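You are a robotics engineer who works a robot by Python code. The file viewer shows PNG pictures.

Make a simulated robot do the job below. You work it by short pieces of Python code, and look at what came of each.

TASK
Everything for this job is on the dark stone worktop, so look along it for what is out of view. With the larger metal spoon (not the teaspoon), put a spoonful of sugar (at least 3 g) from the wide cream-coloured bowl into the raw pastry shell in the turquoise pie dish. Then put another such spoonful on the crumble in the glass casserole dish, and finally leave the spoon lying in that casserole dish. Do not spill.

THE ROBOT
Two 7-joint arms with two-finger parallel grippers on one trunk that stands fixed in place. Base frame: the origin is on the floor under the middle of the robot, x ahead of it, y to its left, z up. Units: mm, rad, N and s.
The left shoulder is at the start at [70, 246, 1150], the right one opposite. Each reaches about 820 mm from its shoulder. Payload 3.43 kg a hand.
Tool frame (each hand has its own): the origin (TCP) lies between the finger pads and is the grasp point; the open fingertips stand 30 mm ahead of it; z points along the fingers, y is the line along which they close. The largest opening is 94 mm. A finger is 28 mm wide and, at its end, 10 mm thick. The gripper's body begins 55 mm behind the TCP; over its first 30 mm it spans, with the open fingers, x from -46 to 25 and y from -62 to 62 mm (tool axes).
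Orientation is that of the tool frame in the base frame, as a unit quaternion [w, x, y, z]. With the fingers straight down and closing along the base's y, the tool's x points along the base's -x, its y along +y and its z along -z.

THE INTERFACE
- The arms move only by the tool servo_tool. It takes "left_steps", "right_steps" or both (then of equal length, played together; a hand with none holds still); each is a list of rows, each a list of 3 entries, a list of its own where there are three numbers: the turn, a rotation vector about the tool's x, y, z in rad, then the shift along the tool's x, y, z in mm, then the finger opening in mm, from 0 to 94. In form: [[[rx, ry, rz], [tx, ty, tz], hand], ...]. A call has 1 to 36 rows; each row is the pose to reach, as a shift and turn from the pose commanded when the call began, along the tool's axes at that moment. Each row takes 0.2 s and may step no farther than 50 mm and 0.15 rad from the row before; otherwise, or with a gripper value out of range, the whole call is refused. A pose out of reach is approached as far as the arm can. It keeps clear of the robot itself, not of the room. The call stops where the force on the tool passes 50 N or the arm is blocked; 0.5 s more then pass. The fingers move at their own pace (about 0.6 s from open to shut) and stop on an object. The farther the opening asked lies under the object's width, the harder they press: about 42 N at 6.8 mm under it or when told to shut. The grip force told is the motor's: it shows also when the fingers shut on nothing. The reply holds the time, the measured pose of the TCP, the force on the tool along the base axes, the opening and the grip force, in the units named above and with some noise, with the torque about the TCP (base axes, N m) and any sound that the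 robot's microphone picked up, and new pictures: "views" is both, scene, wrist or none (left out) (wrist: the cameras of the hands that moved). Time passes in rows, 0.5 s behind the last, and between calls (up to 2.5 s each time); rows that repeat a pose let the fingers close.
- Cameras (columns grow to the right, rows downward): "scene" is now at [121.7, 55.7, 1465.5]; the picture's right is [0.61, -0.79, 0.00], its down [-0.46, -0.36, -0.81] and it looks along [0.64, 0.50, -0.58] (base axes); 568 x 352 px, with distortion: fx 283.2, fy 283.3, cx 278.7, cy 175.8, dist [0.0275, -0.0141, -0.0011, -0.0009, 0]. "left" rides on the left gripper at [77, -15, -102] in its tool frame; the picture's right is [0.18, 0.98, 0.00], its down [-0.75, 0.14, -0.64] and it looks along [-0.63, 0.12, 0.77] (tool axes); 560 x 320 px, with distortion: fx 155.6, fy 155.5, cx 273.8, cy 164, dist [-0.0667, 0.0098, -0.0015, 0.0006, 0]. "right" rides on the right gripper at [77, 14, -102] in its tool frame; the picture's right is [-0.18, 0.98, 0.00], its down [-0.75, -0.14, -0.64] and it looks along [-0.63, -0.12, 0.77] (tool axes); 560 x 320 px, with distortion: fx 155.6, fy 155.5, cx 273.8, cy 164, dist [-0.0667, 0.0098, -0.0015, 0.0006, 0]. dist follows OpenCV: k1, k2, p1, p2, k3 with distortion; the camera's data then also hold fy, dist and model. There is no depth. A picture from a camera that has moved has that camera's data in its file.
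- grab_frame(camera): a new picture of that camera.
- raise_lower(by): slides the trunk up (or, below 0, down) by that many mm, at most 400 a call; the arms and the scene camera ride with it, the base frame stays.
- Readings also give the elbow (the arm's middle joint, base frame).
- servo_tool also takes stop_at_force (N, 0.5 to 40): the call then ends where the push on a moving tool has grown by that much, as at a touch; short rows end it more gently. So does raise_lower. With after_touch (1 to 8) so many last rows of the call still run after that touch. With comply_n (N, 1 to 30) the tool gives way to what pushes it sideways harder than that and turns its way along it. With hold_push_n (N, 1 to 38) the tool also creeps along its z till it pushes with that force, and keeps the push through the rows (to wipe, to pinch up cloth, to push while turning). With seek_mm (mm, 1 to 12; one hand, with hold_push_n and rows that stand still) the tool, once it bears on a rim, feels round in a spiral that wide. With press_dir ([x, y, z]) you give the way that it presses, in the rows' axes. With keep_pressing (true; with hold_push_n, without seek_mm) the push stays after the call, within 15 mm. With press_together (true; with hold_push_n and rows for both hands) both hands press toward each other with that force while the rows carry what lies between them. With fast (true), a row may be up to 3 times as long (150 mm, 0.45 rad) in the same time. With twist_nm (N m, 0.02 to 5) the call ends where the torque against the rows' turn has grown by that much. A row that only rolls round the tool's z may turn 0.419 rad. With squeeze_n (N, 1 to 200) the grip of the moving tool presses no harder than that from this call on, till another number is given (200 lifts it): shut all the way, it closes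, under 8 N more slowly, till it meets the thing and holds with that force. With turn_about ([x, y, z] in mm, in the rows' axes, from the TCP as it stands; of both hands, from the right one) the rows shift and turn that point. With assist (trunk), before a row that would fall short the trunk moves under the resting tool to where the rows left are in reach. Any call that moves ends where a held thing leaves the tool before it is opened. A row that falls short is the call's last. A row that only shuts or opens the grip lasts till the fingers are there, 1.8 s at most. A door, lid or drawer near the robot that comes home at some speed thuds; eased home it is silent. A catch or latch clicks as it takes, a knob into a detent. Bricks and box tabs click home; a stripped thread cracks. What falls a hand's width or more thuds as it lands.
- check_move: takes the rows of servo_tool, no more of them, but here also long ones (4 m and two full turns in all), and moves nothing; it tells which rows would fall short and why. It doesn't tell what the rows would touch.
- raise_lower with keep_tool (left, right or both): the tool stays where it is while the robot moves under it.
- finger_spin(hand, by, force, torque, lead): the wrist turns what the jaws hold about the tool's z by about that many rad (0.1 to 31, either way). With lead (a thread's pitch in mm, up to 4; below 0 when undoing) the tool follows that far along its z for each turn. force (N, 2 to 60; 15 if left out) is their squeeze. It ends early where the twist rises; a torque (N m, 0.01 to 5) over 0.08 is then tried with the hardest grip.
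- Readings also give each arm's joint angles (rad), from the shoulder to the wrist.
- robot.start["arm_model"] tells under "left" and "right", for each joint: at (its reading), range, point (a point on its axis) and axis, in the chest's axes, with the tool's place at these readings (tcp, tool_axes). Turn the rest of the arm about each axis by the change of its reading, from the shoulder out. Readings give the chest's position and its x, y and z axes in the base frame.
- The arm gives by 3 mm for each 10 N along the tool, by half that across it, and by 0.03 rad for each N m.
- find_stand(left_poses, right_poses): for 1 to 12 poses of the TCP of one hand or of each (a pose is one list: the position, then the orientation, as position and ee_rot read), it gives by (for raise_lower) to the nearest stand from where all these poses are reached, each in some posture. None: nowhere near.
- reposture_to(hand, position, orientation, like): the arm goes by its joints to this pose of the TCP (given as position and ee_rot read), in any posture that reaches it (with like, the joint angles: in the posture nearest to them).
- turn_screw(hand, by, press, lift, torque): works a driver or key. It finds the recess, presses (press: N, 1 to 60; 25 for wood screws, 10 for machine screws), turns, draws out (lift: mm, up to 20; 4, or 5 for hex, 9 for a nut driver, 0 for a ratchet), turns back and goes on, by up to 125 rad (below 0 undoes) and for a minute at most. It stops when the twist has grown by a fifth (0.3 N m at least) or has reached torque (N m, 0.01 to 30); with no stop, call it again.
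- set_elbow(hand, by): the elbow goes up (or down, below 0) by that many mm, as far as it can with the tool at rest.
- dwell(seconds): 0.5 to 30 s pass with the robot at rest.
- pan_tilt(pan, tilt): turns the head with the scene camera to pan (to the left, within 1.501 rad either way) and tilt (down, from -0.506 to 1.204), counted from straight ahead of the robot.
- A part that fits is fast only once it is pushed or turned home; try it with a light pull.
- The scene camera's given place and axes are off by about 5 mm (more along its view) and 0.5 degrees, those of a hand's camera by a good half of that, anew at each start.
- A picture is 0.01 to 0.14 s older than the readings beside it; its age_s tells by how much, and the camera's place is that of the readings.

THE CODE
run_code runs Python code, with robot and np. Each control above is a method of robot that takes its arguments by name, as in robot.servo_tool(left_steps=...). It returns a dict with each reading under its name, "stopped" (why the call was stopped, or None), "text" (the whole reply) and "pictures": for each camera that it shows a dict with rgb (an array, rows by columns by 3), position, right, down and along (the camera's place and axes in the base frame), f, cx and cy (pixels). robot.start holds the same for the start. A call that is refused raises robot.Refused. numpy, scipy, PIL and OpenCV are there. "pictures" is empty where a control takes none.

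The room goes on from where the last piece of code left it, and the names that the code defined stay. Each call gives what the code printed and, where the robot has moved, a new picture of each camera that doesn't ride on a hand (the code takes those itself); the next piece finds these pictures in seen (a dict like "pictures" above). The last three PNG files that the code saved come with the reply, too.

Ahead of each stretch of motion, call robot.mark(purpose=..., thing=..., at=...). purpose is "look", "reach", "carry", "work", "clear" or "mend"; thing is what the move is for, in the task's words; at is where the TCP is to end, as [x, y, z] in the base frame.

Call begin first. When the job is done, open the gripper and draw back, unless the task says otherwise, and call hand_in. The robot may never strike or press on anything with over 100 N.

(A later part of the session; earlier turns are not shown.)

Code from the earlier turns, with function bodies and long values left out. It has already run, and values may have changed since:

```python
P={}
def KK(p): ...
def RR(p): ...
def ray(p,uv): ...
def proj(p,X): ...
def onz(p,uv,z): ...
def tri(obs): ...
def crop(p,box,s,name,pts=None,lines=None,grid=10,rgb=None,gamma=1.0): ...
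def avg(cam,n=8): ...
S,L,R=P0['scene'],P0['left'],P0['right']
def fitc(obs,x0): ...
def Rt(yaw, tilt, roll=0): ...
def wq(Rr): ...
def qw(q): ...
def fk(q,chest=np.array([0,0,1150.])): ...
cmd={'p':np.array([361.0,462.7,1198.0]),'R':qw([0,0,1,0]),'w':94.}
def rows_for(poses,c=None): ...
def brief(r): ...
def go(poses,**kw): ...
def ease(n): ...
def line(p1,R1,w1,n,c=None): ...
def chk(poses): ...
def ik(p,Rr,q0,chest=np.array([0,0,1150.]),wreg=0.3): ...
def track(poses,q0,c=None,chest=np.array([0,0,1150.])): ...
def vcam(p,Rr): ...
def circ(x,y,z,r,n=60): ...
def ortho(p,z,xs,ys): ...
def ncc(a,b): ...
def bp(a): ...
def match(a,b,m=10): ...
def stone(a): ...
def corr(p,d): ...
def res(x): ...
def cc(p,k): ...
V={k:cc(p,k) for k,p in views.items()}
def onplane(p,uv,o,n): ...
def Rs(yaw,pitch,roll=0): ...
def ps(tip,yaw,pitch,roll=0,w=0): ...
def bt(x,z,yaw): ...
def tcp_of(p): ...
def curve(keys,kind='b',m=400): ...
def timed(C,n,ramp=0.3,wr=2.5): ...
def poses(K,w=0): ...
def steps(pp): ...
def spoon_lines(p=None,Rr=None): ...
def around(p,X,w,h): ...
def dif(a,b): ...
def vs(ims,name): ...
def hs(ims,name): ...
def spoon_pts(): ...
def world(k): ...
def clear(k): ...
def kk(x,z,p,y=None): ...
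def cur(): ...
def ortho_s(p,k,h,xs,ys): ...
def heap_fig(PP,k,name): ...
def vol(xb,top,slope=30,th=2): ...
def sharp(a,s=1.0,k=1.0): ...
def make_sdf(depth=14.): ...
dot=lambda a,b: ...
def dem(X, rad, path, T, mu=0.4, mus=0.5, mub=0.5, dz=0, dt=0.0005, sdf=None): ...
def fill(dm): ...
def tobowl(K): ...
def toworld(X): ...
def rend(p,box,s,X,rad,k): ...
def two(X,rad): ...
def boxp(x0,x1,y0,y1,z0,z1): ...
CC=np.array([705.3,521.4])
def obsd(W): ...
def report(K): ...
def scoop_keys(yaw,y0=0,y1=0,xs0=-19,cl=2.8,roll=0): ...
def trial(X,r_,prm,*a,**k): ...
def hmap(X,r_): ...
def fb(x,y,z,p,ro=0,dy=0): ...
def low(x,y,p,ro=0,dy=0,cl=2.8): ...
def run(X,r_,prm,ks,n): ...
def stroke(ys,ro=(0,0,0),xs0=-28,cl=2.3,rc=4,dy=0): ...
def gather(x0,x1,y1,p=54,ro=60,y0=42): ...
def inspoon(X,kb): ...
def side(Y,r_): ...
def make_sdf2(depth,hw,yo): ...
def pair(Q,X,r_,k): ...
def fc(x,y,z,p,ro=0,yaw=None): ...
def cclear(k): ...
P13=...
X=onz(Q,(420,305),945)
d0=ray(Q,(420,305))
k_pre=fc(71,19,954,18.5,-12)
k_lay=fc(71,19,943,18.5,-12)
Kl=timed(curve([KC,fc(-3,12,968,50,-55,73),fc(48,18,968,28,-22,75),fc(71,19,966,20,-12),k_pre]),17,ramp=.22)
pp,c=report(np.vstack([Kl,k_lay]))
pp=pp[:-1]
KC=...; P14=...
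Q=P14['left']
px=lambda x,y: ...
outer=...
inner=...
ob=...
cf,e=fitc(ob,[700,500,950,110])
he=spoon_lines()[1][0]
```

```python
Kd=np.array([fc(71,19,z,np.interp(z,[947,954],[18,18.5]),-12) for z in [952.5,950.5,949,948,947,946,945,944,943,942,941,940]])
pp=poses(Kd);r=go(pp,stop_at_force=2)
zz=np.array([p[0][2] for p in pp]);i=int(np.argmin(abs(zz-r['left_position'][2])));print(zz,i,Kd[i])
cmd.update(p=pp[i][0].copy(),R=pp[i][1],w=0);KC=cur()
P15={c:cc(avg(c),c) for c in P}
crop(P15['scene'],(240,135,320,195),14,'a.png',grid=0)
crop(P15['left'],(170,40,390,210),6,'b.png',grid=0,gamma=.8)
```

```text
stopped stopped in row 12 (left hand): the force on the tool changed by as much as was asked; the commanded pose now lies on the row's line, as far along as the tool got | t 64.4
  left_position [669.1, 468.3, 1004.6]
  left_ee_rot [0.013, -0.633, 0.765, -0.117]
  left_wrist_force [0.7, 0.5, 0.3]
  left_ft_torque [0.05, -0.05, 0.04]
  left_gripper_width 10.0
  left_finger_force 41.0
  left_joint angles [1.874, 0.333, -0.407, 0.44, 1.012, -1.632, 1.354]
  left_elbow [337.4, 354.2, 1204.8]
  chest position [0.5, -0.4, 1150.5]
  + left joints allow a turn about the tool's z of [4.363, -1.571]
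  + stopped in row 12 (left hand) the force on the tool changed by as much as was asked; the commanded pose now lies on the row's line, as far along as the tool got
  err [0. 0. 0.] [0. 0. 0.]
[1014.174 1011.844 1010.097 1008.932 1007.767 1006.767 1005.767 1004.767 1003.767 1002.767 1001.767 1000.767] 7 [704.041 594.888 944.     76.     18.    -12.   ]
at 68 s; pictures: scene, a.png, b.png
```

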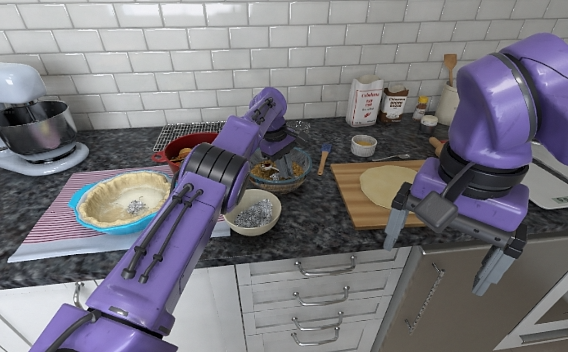

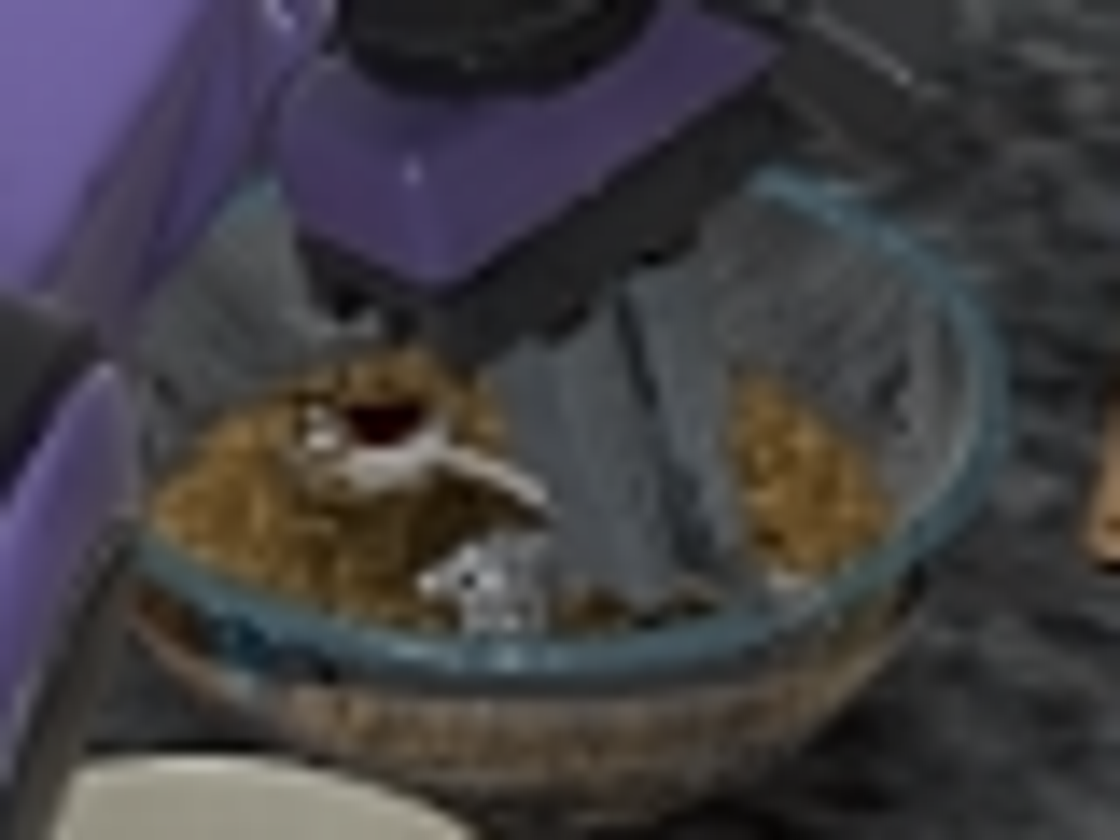

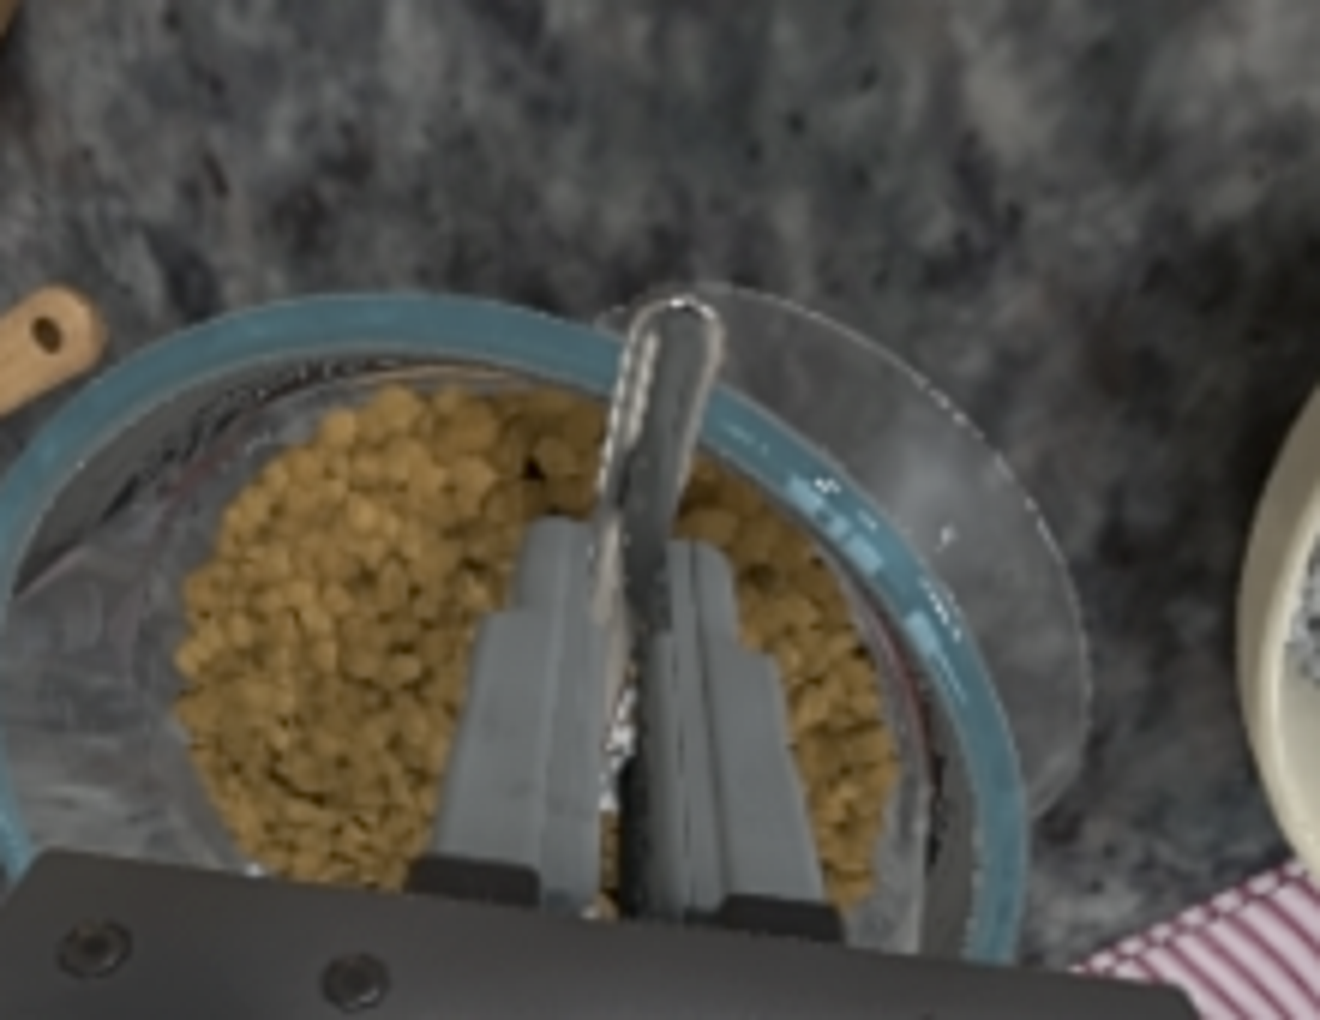

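```python
p0_,R0_=cmd['p'].copy(),cmd['R']
up=R0_.apply([0,0,-1]);print(up)
offs=[[0,0,0],[0,0,0],[0,0,0],[-1,0,3],[-3,0,11],[-6,0,23],[-11,-1,37],[-16,-3,48],[-19,-4,54],[-20,-4,56]]
ws=[16,24,32,32,32,36,55,75,94,94]
pp=[(p0_+o,R0_,w) for o,w in zip(offs,ws)];c=chk(pp)
if 'every row' in c['text']:
    robot.mark(purpose='clear',thing='larger metal spoon',at=pp[-1][0].round().tolist())
    r=go(pp);print(r['text'].splitlines()[-2:])
    P16={c:cc(avg(c),c) for c in P}
    crop(P16['scene'],(240,135,320,195),14,'a.png',grid=0)
    crop(P16['left'],(170,40,390,210),6,'b.png',grid=0,gamma=.8)
    crop(P16['left'],around(P16['left'],[688,508,942],50,50),20,'c.png',grid=0)
```

```text
[-0.17   0.161  0.972]
every row is in reach
stopped None | t 73.3
  left_position [649.0, 463.3, 1060.3]
  left_ee_rot [0.016, -0.634, 0.764, -0.119]
  left_wrist_force [0.8, -0.4, 0.3]
  left_ft_torque [0.0, -0.04, 0.02]
  left_gripper_width 94.1
  left_finger_force 0.1
  left_joint angles [2.11, 0.278, -0.45, 0.7, 0.962, -1.6, 1.307]
  left_elbow [318.1, 339.1, 1269.0]
  chest position [0.4, -0.4, 1150.5]
  + left joints allow a turn about the tool's z of [4.538, -1.745]
  err [ 0.721 -0.022 -0.467] [-0.001 -0.004  0.006]
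['chest axes: [[1.0, 0.0, -0.0002], [0.0, 1.0, -0.0002], [0.0002, 0.0002, 1.0]]', 'head pan, tilt: [0.66, 0.625]']
at 74 s; pictures: scene, a.png, b.png, c.png
```

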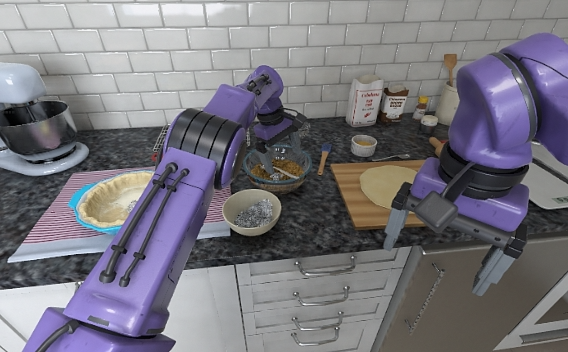

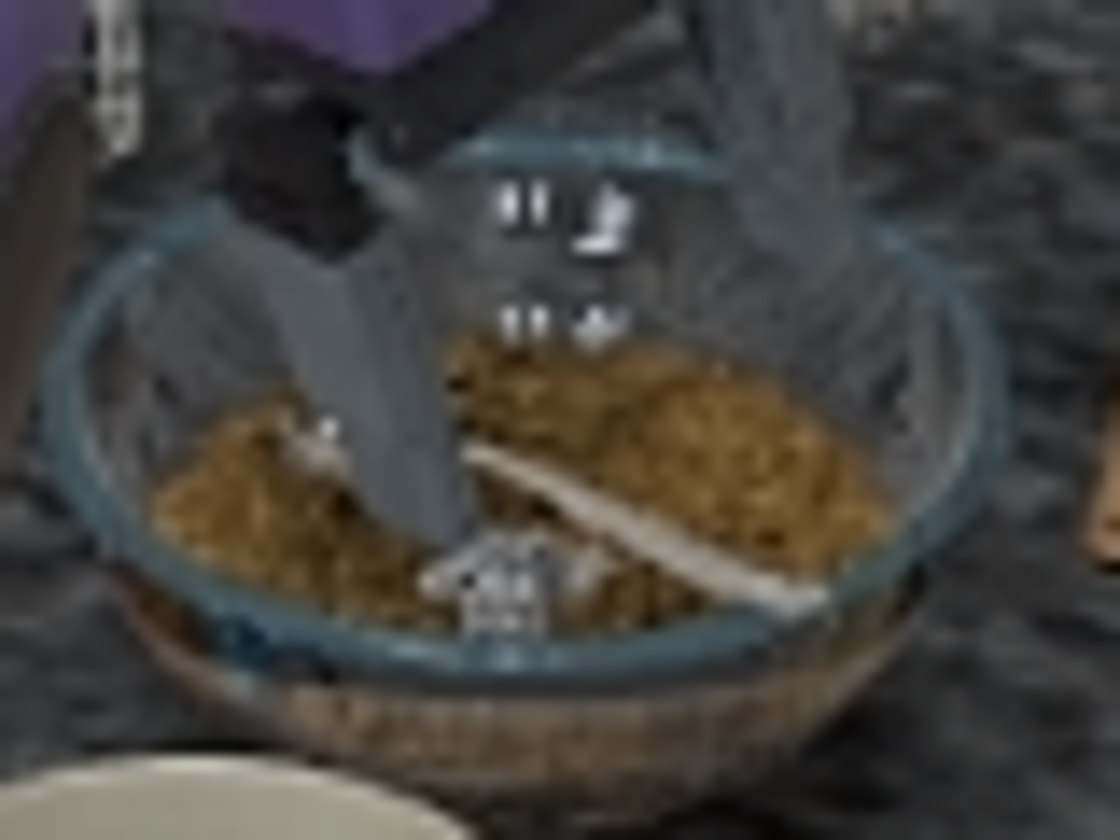

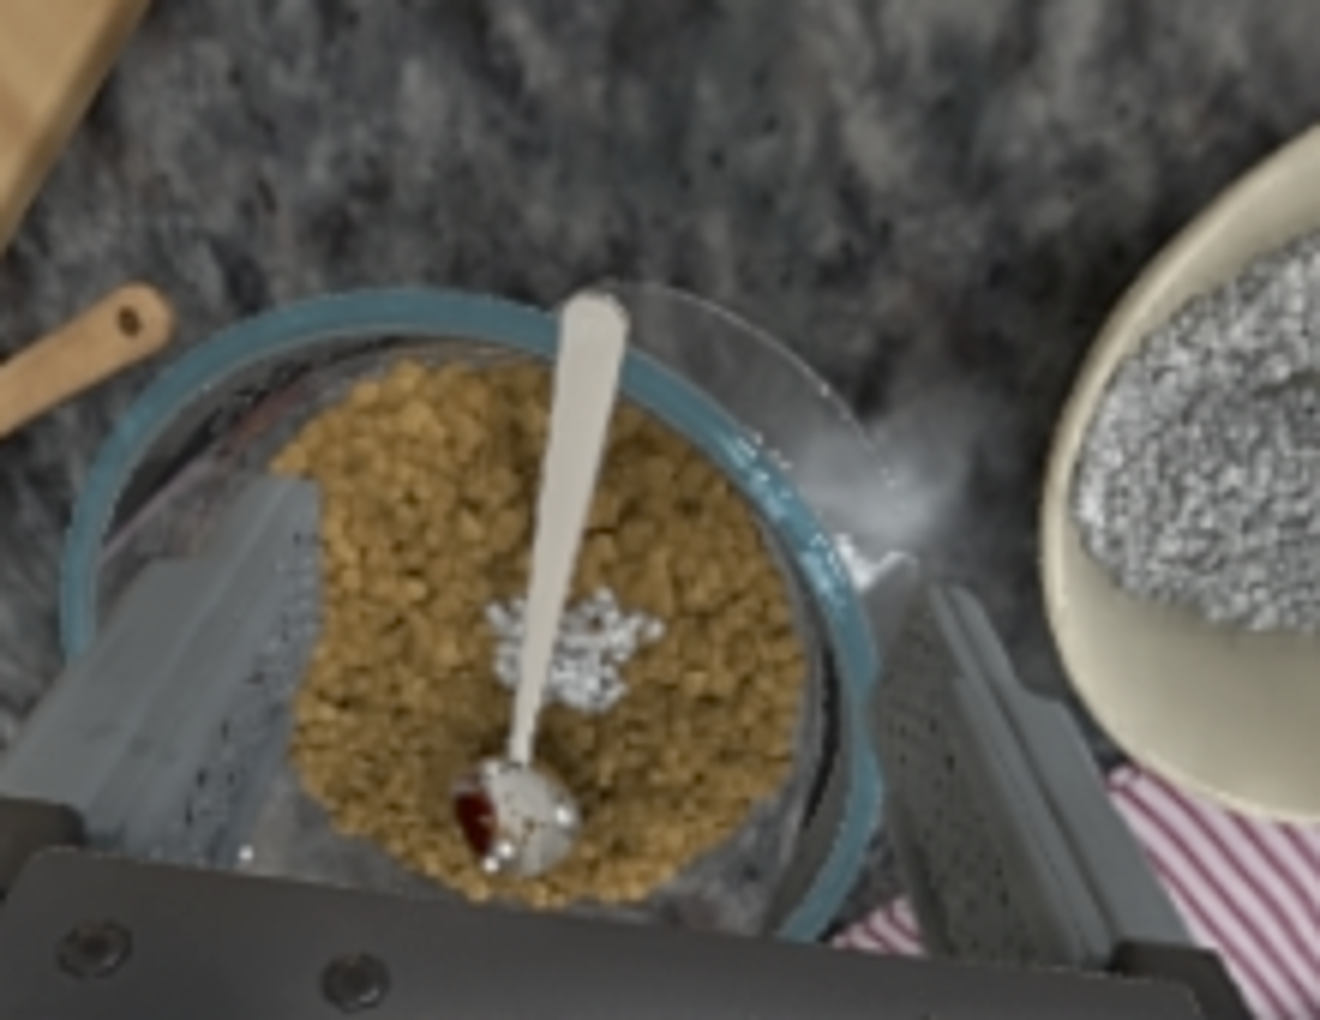

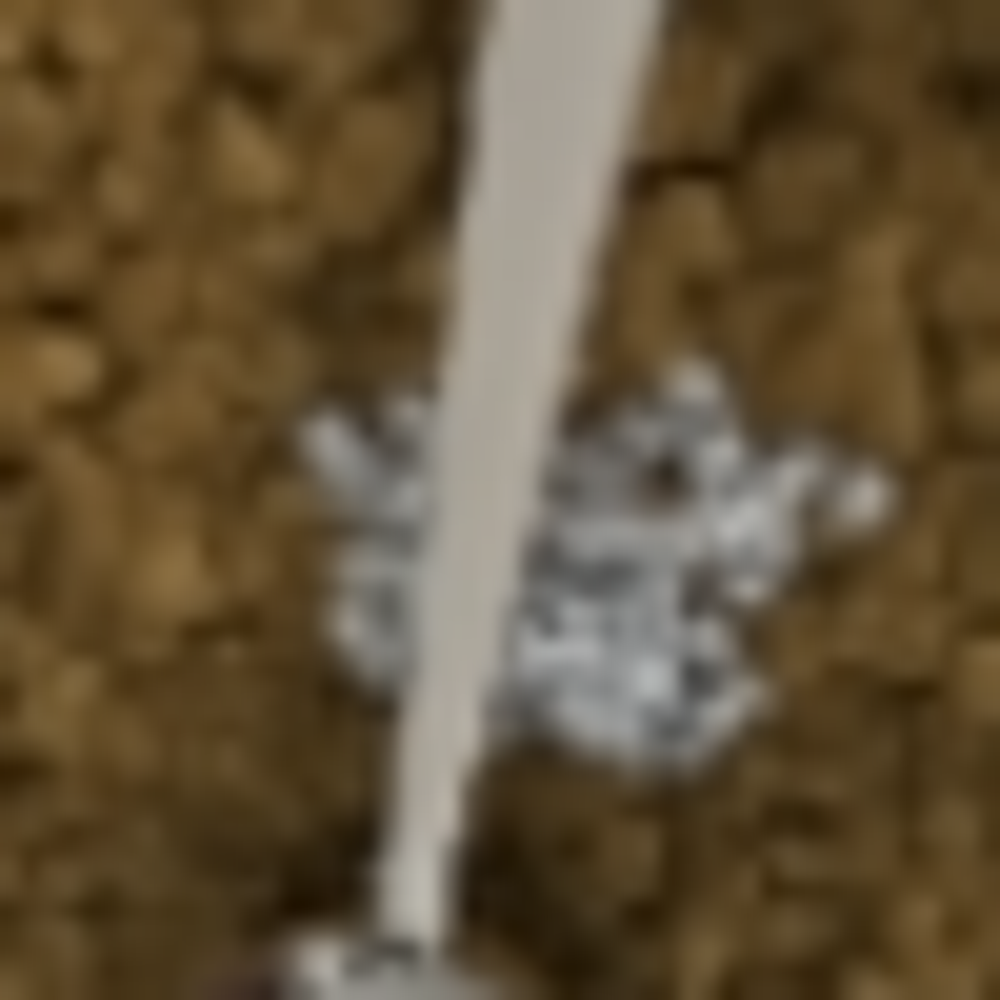

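```python
pp=line([450,450,1170],Rt(50,0),94,10);c=chk(pp)
if 'every row' in c['text']:
    robot.mark(purpose='clear',thing='glass casserole dish',at=[450,450,1170])
    r=go(pp)
    P17={c:cc(avg(c),c) for c in P}
    vs([crop(S,(110,125,350,255),6,None,grid=0),crop(P17['scene'],(110,125,350,255),6,None,grid=0)],'a.png')
    crop(P17['left'],(120,0,440,210),5,'b.png',grid=0,gamma=.85)
    crop(P17['right'],(390,40,550,200),6,'c.png',grid=0)
```

```text
every row is in reach
stopped None | t 76.3
  left_position [451.7, 448.1, 1167.8]
  left_ee_rot [0.002, -0.423, 0.906, 0.001]
  left_wrist_force [0.3, -0.1, 0.3]
  left_ft_torque [0.01, -0.02, 0.01]
  left_gripper_width 94.1
  left_finger_force 0.0
  left_joint angles [2.822, -0.042, -0.628, 1.606, 0.681, -1.548, 0.674]
  left_elbow [185.4, 253.7, 1418.1]
  chest position [0.2, -0.7, 1150.0]
  + left joints allow a turn about the tool's z of [3.84, -2.443]
  err [ 1.7 -1.9 -2.2] [ 0.004 -0.003  0.001]
at 76 s; pictures: scene, a.png, b.png, c.png
```

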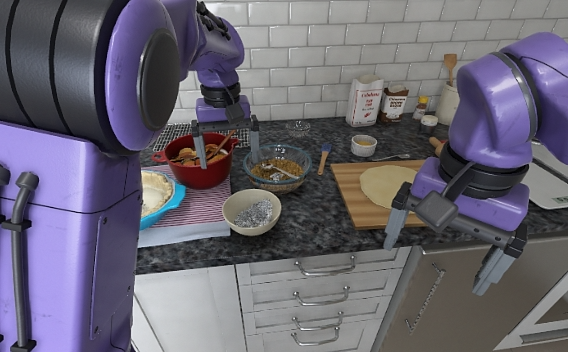

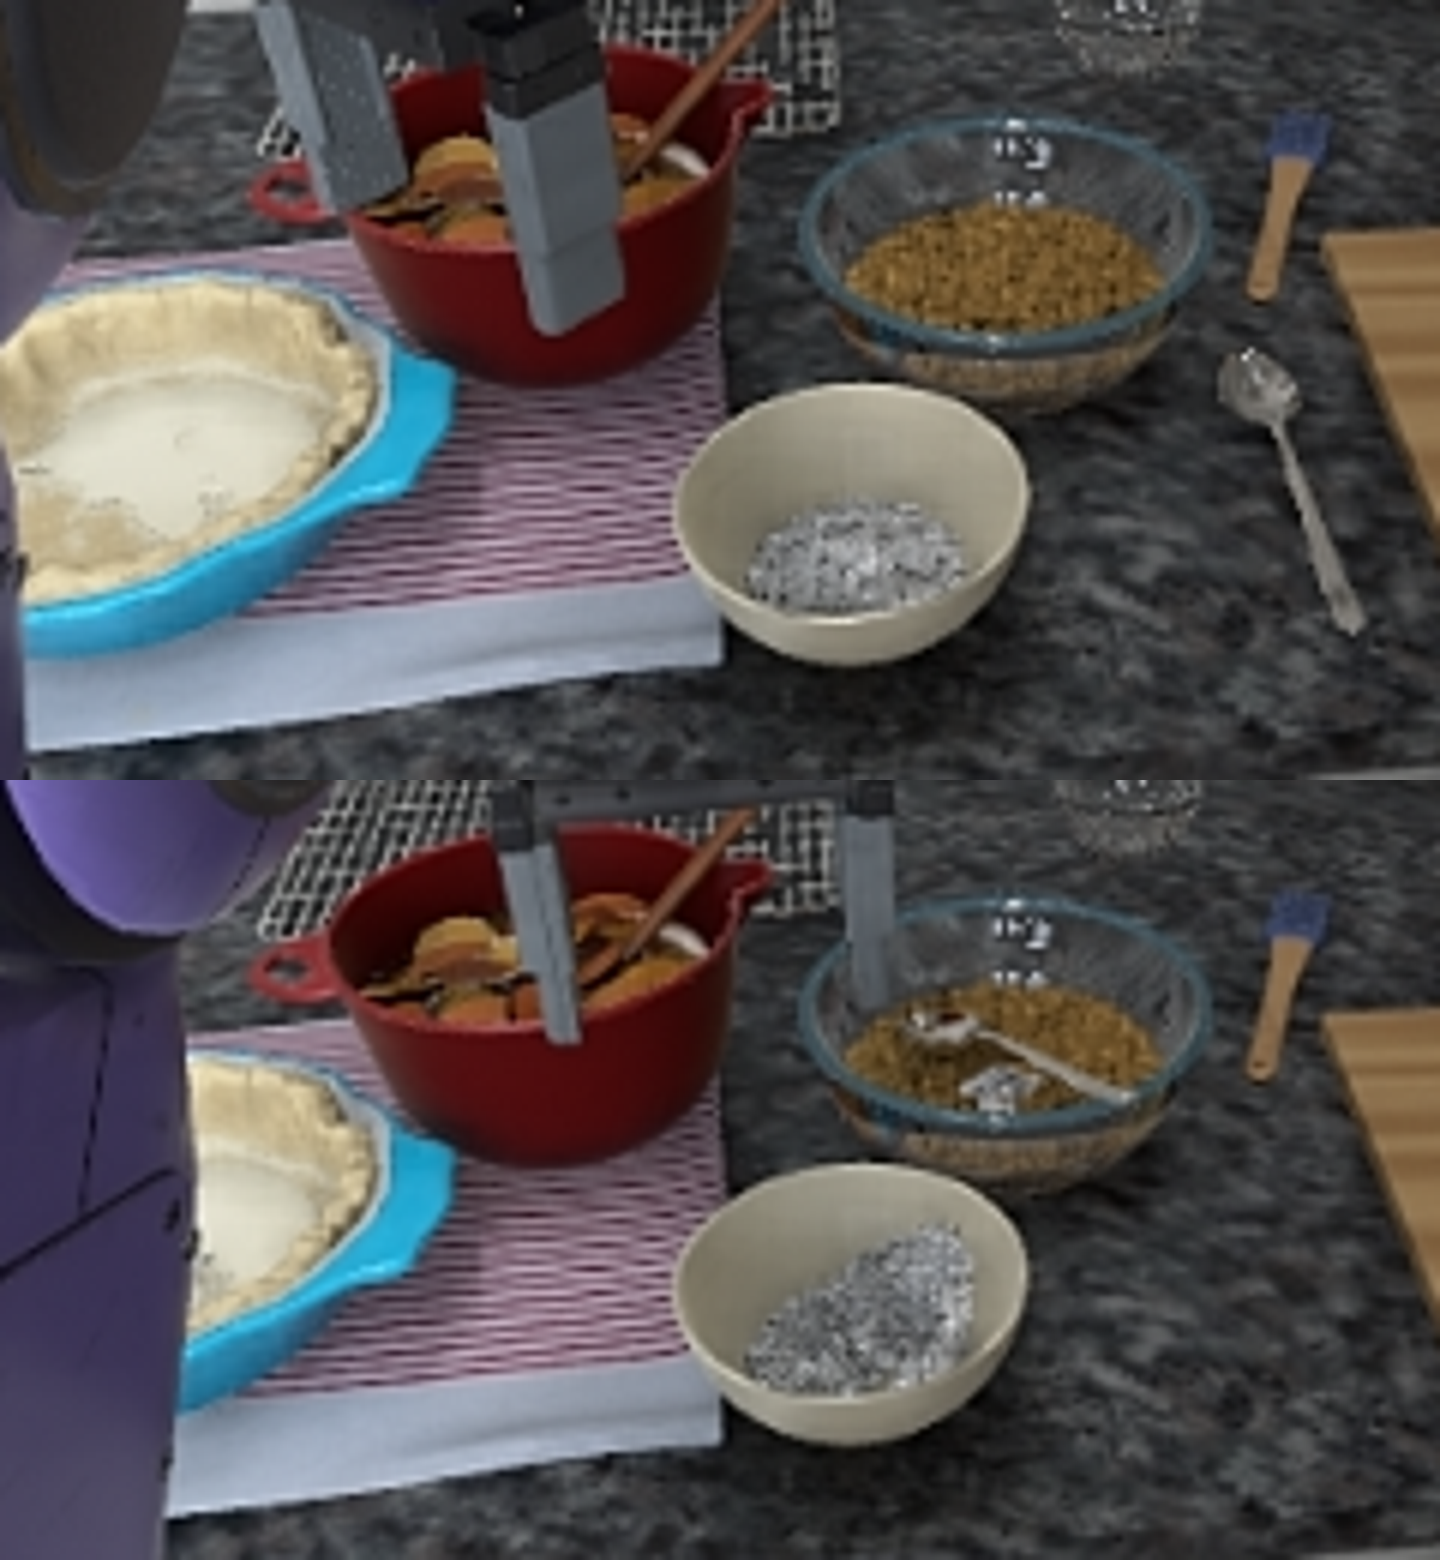

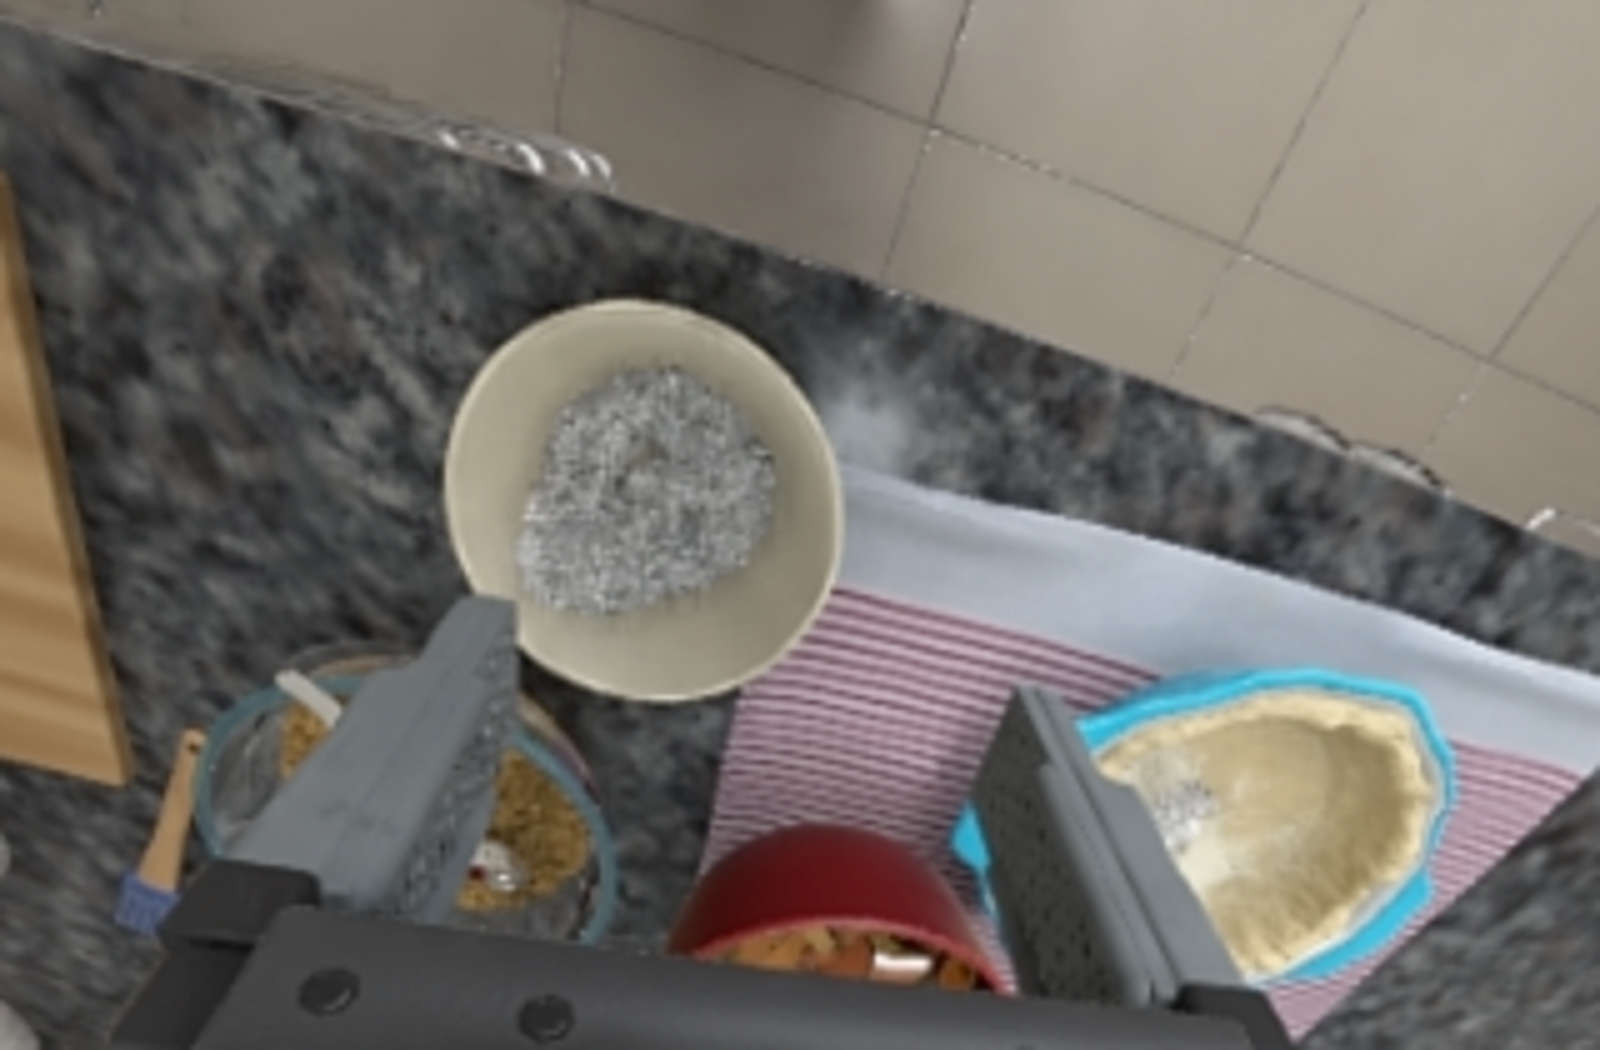

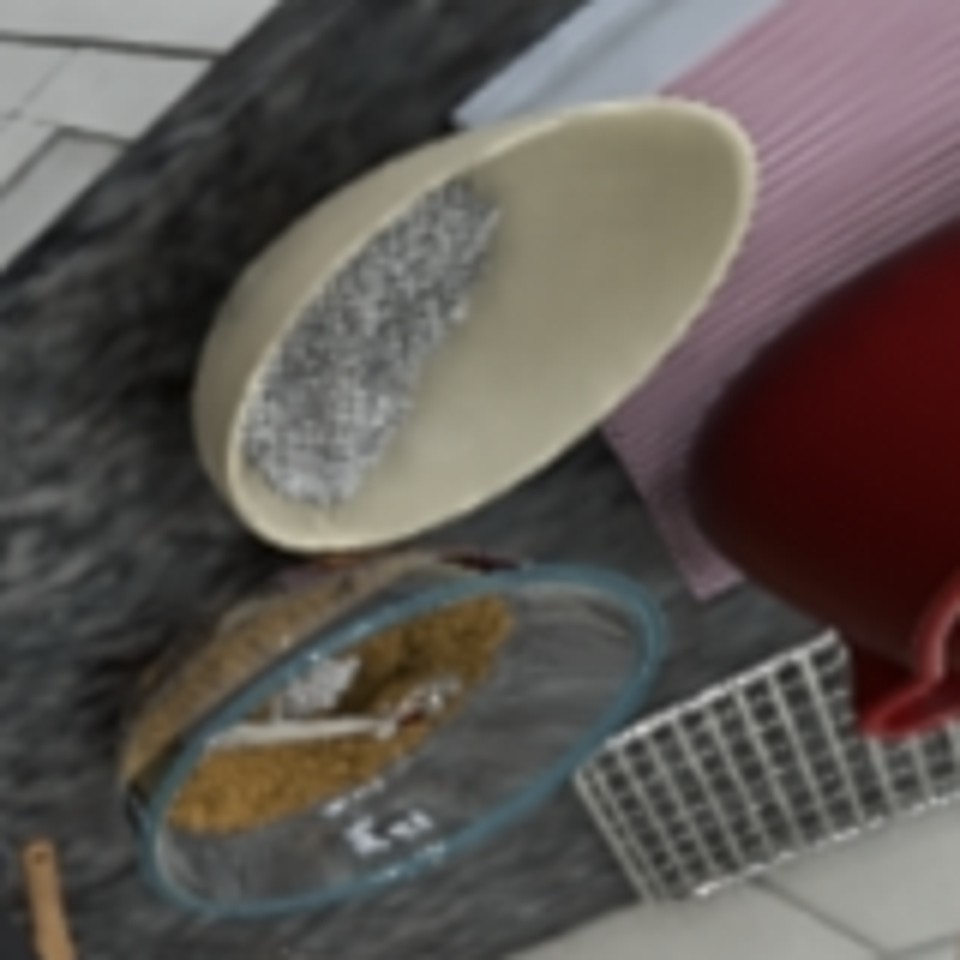

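Request:
hand_in()

```text
Handed in.
```

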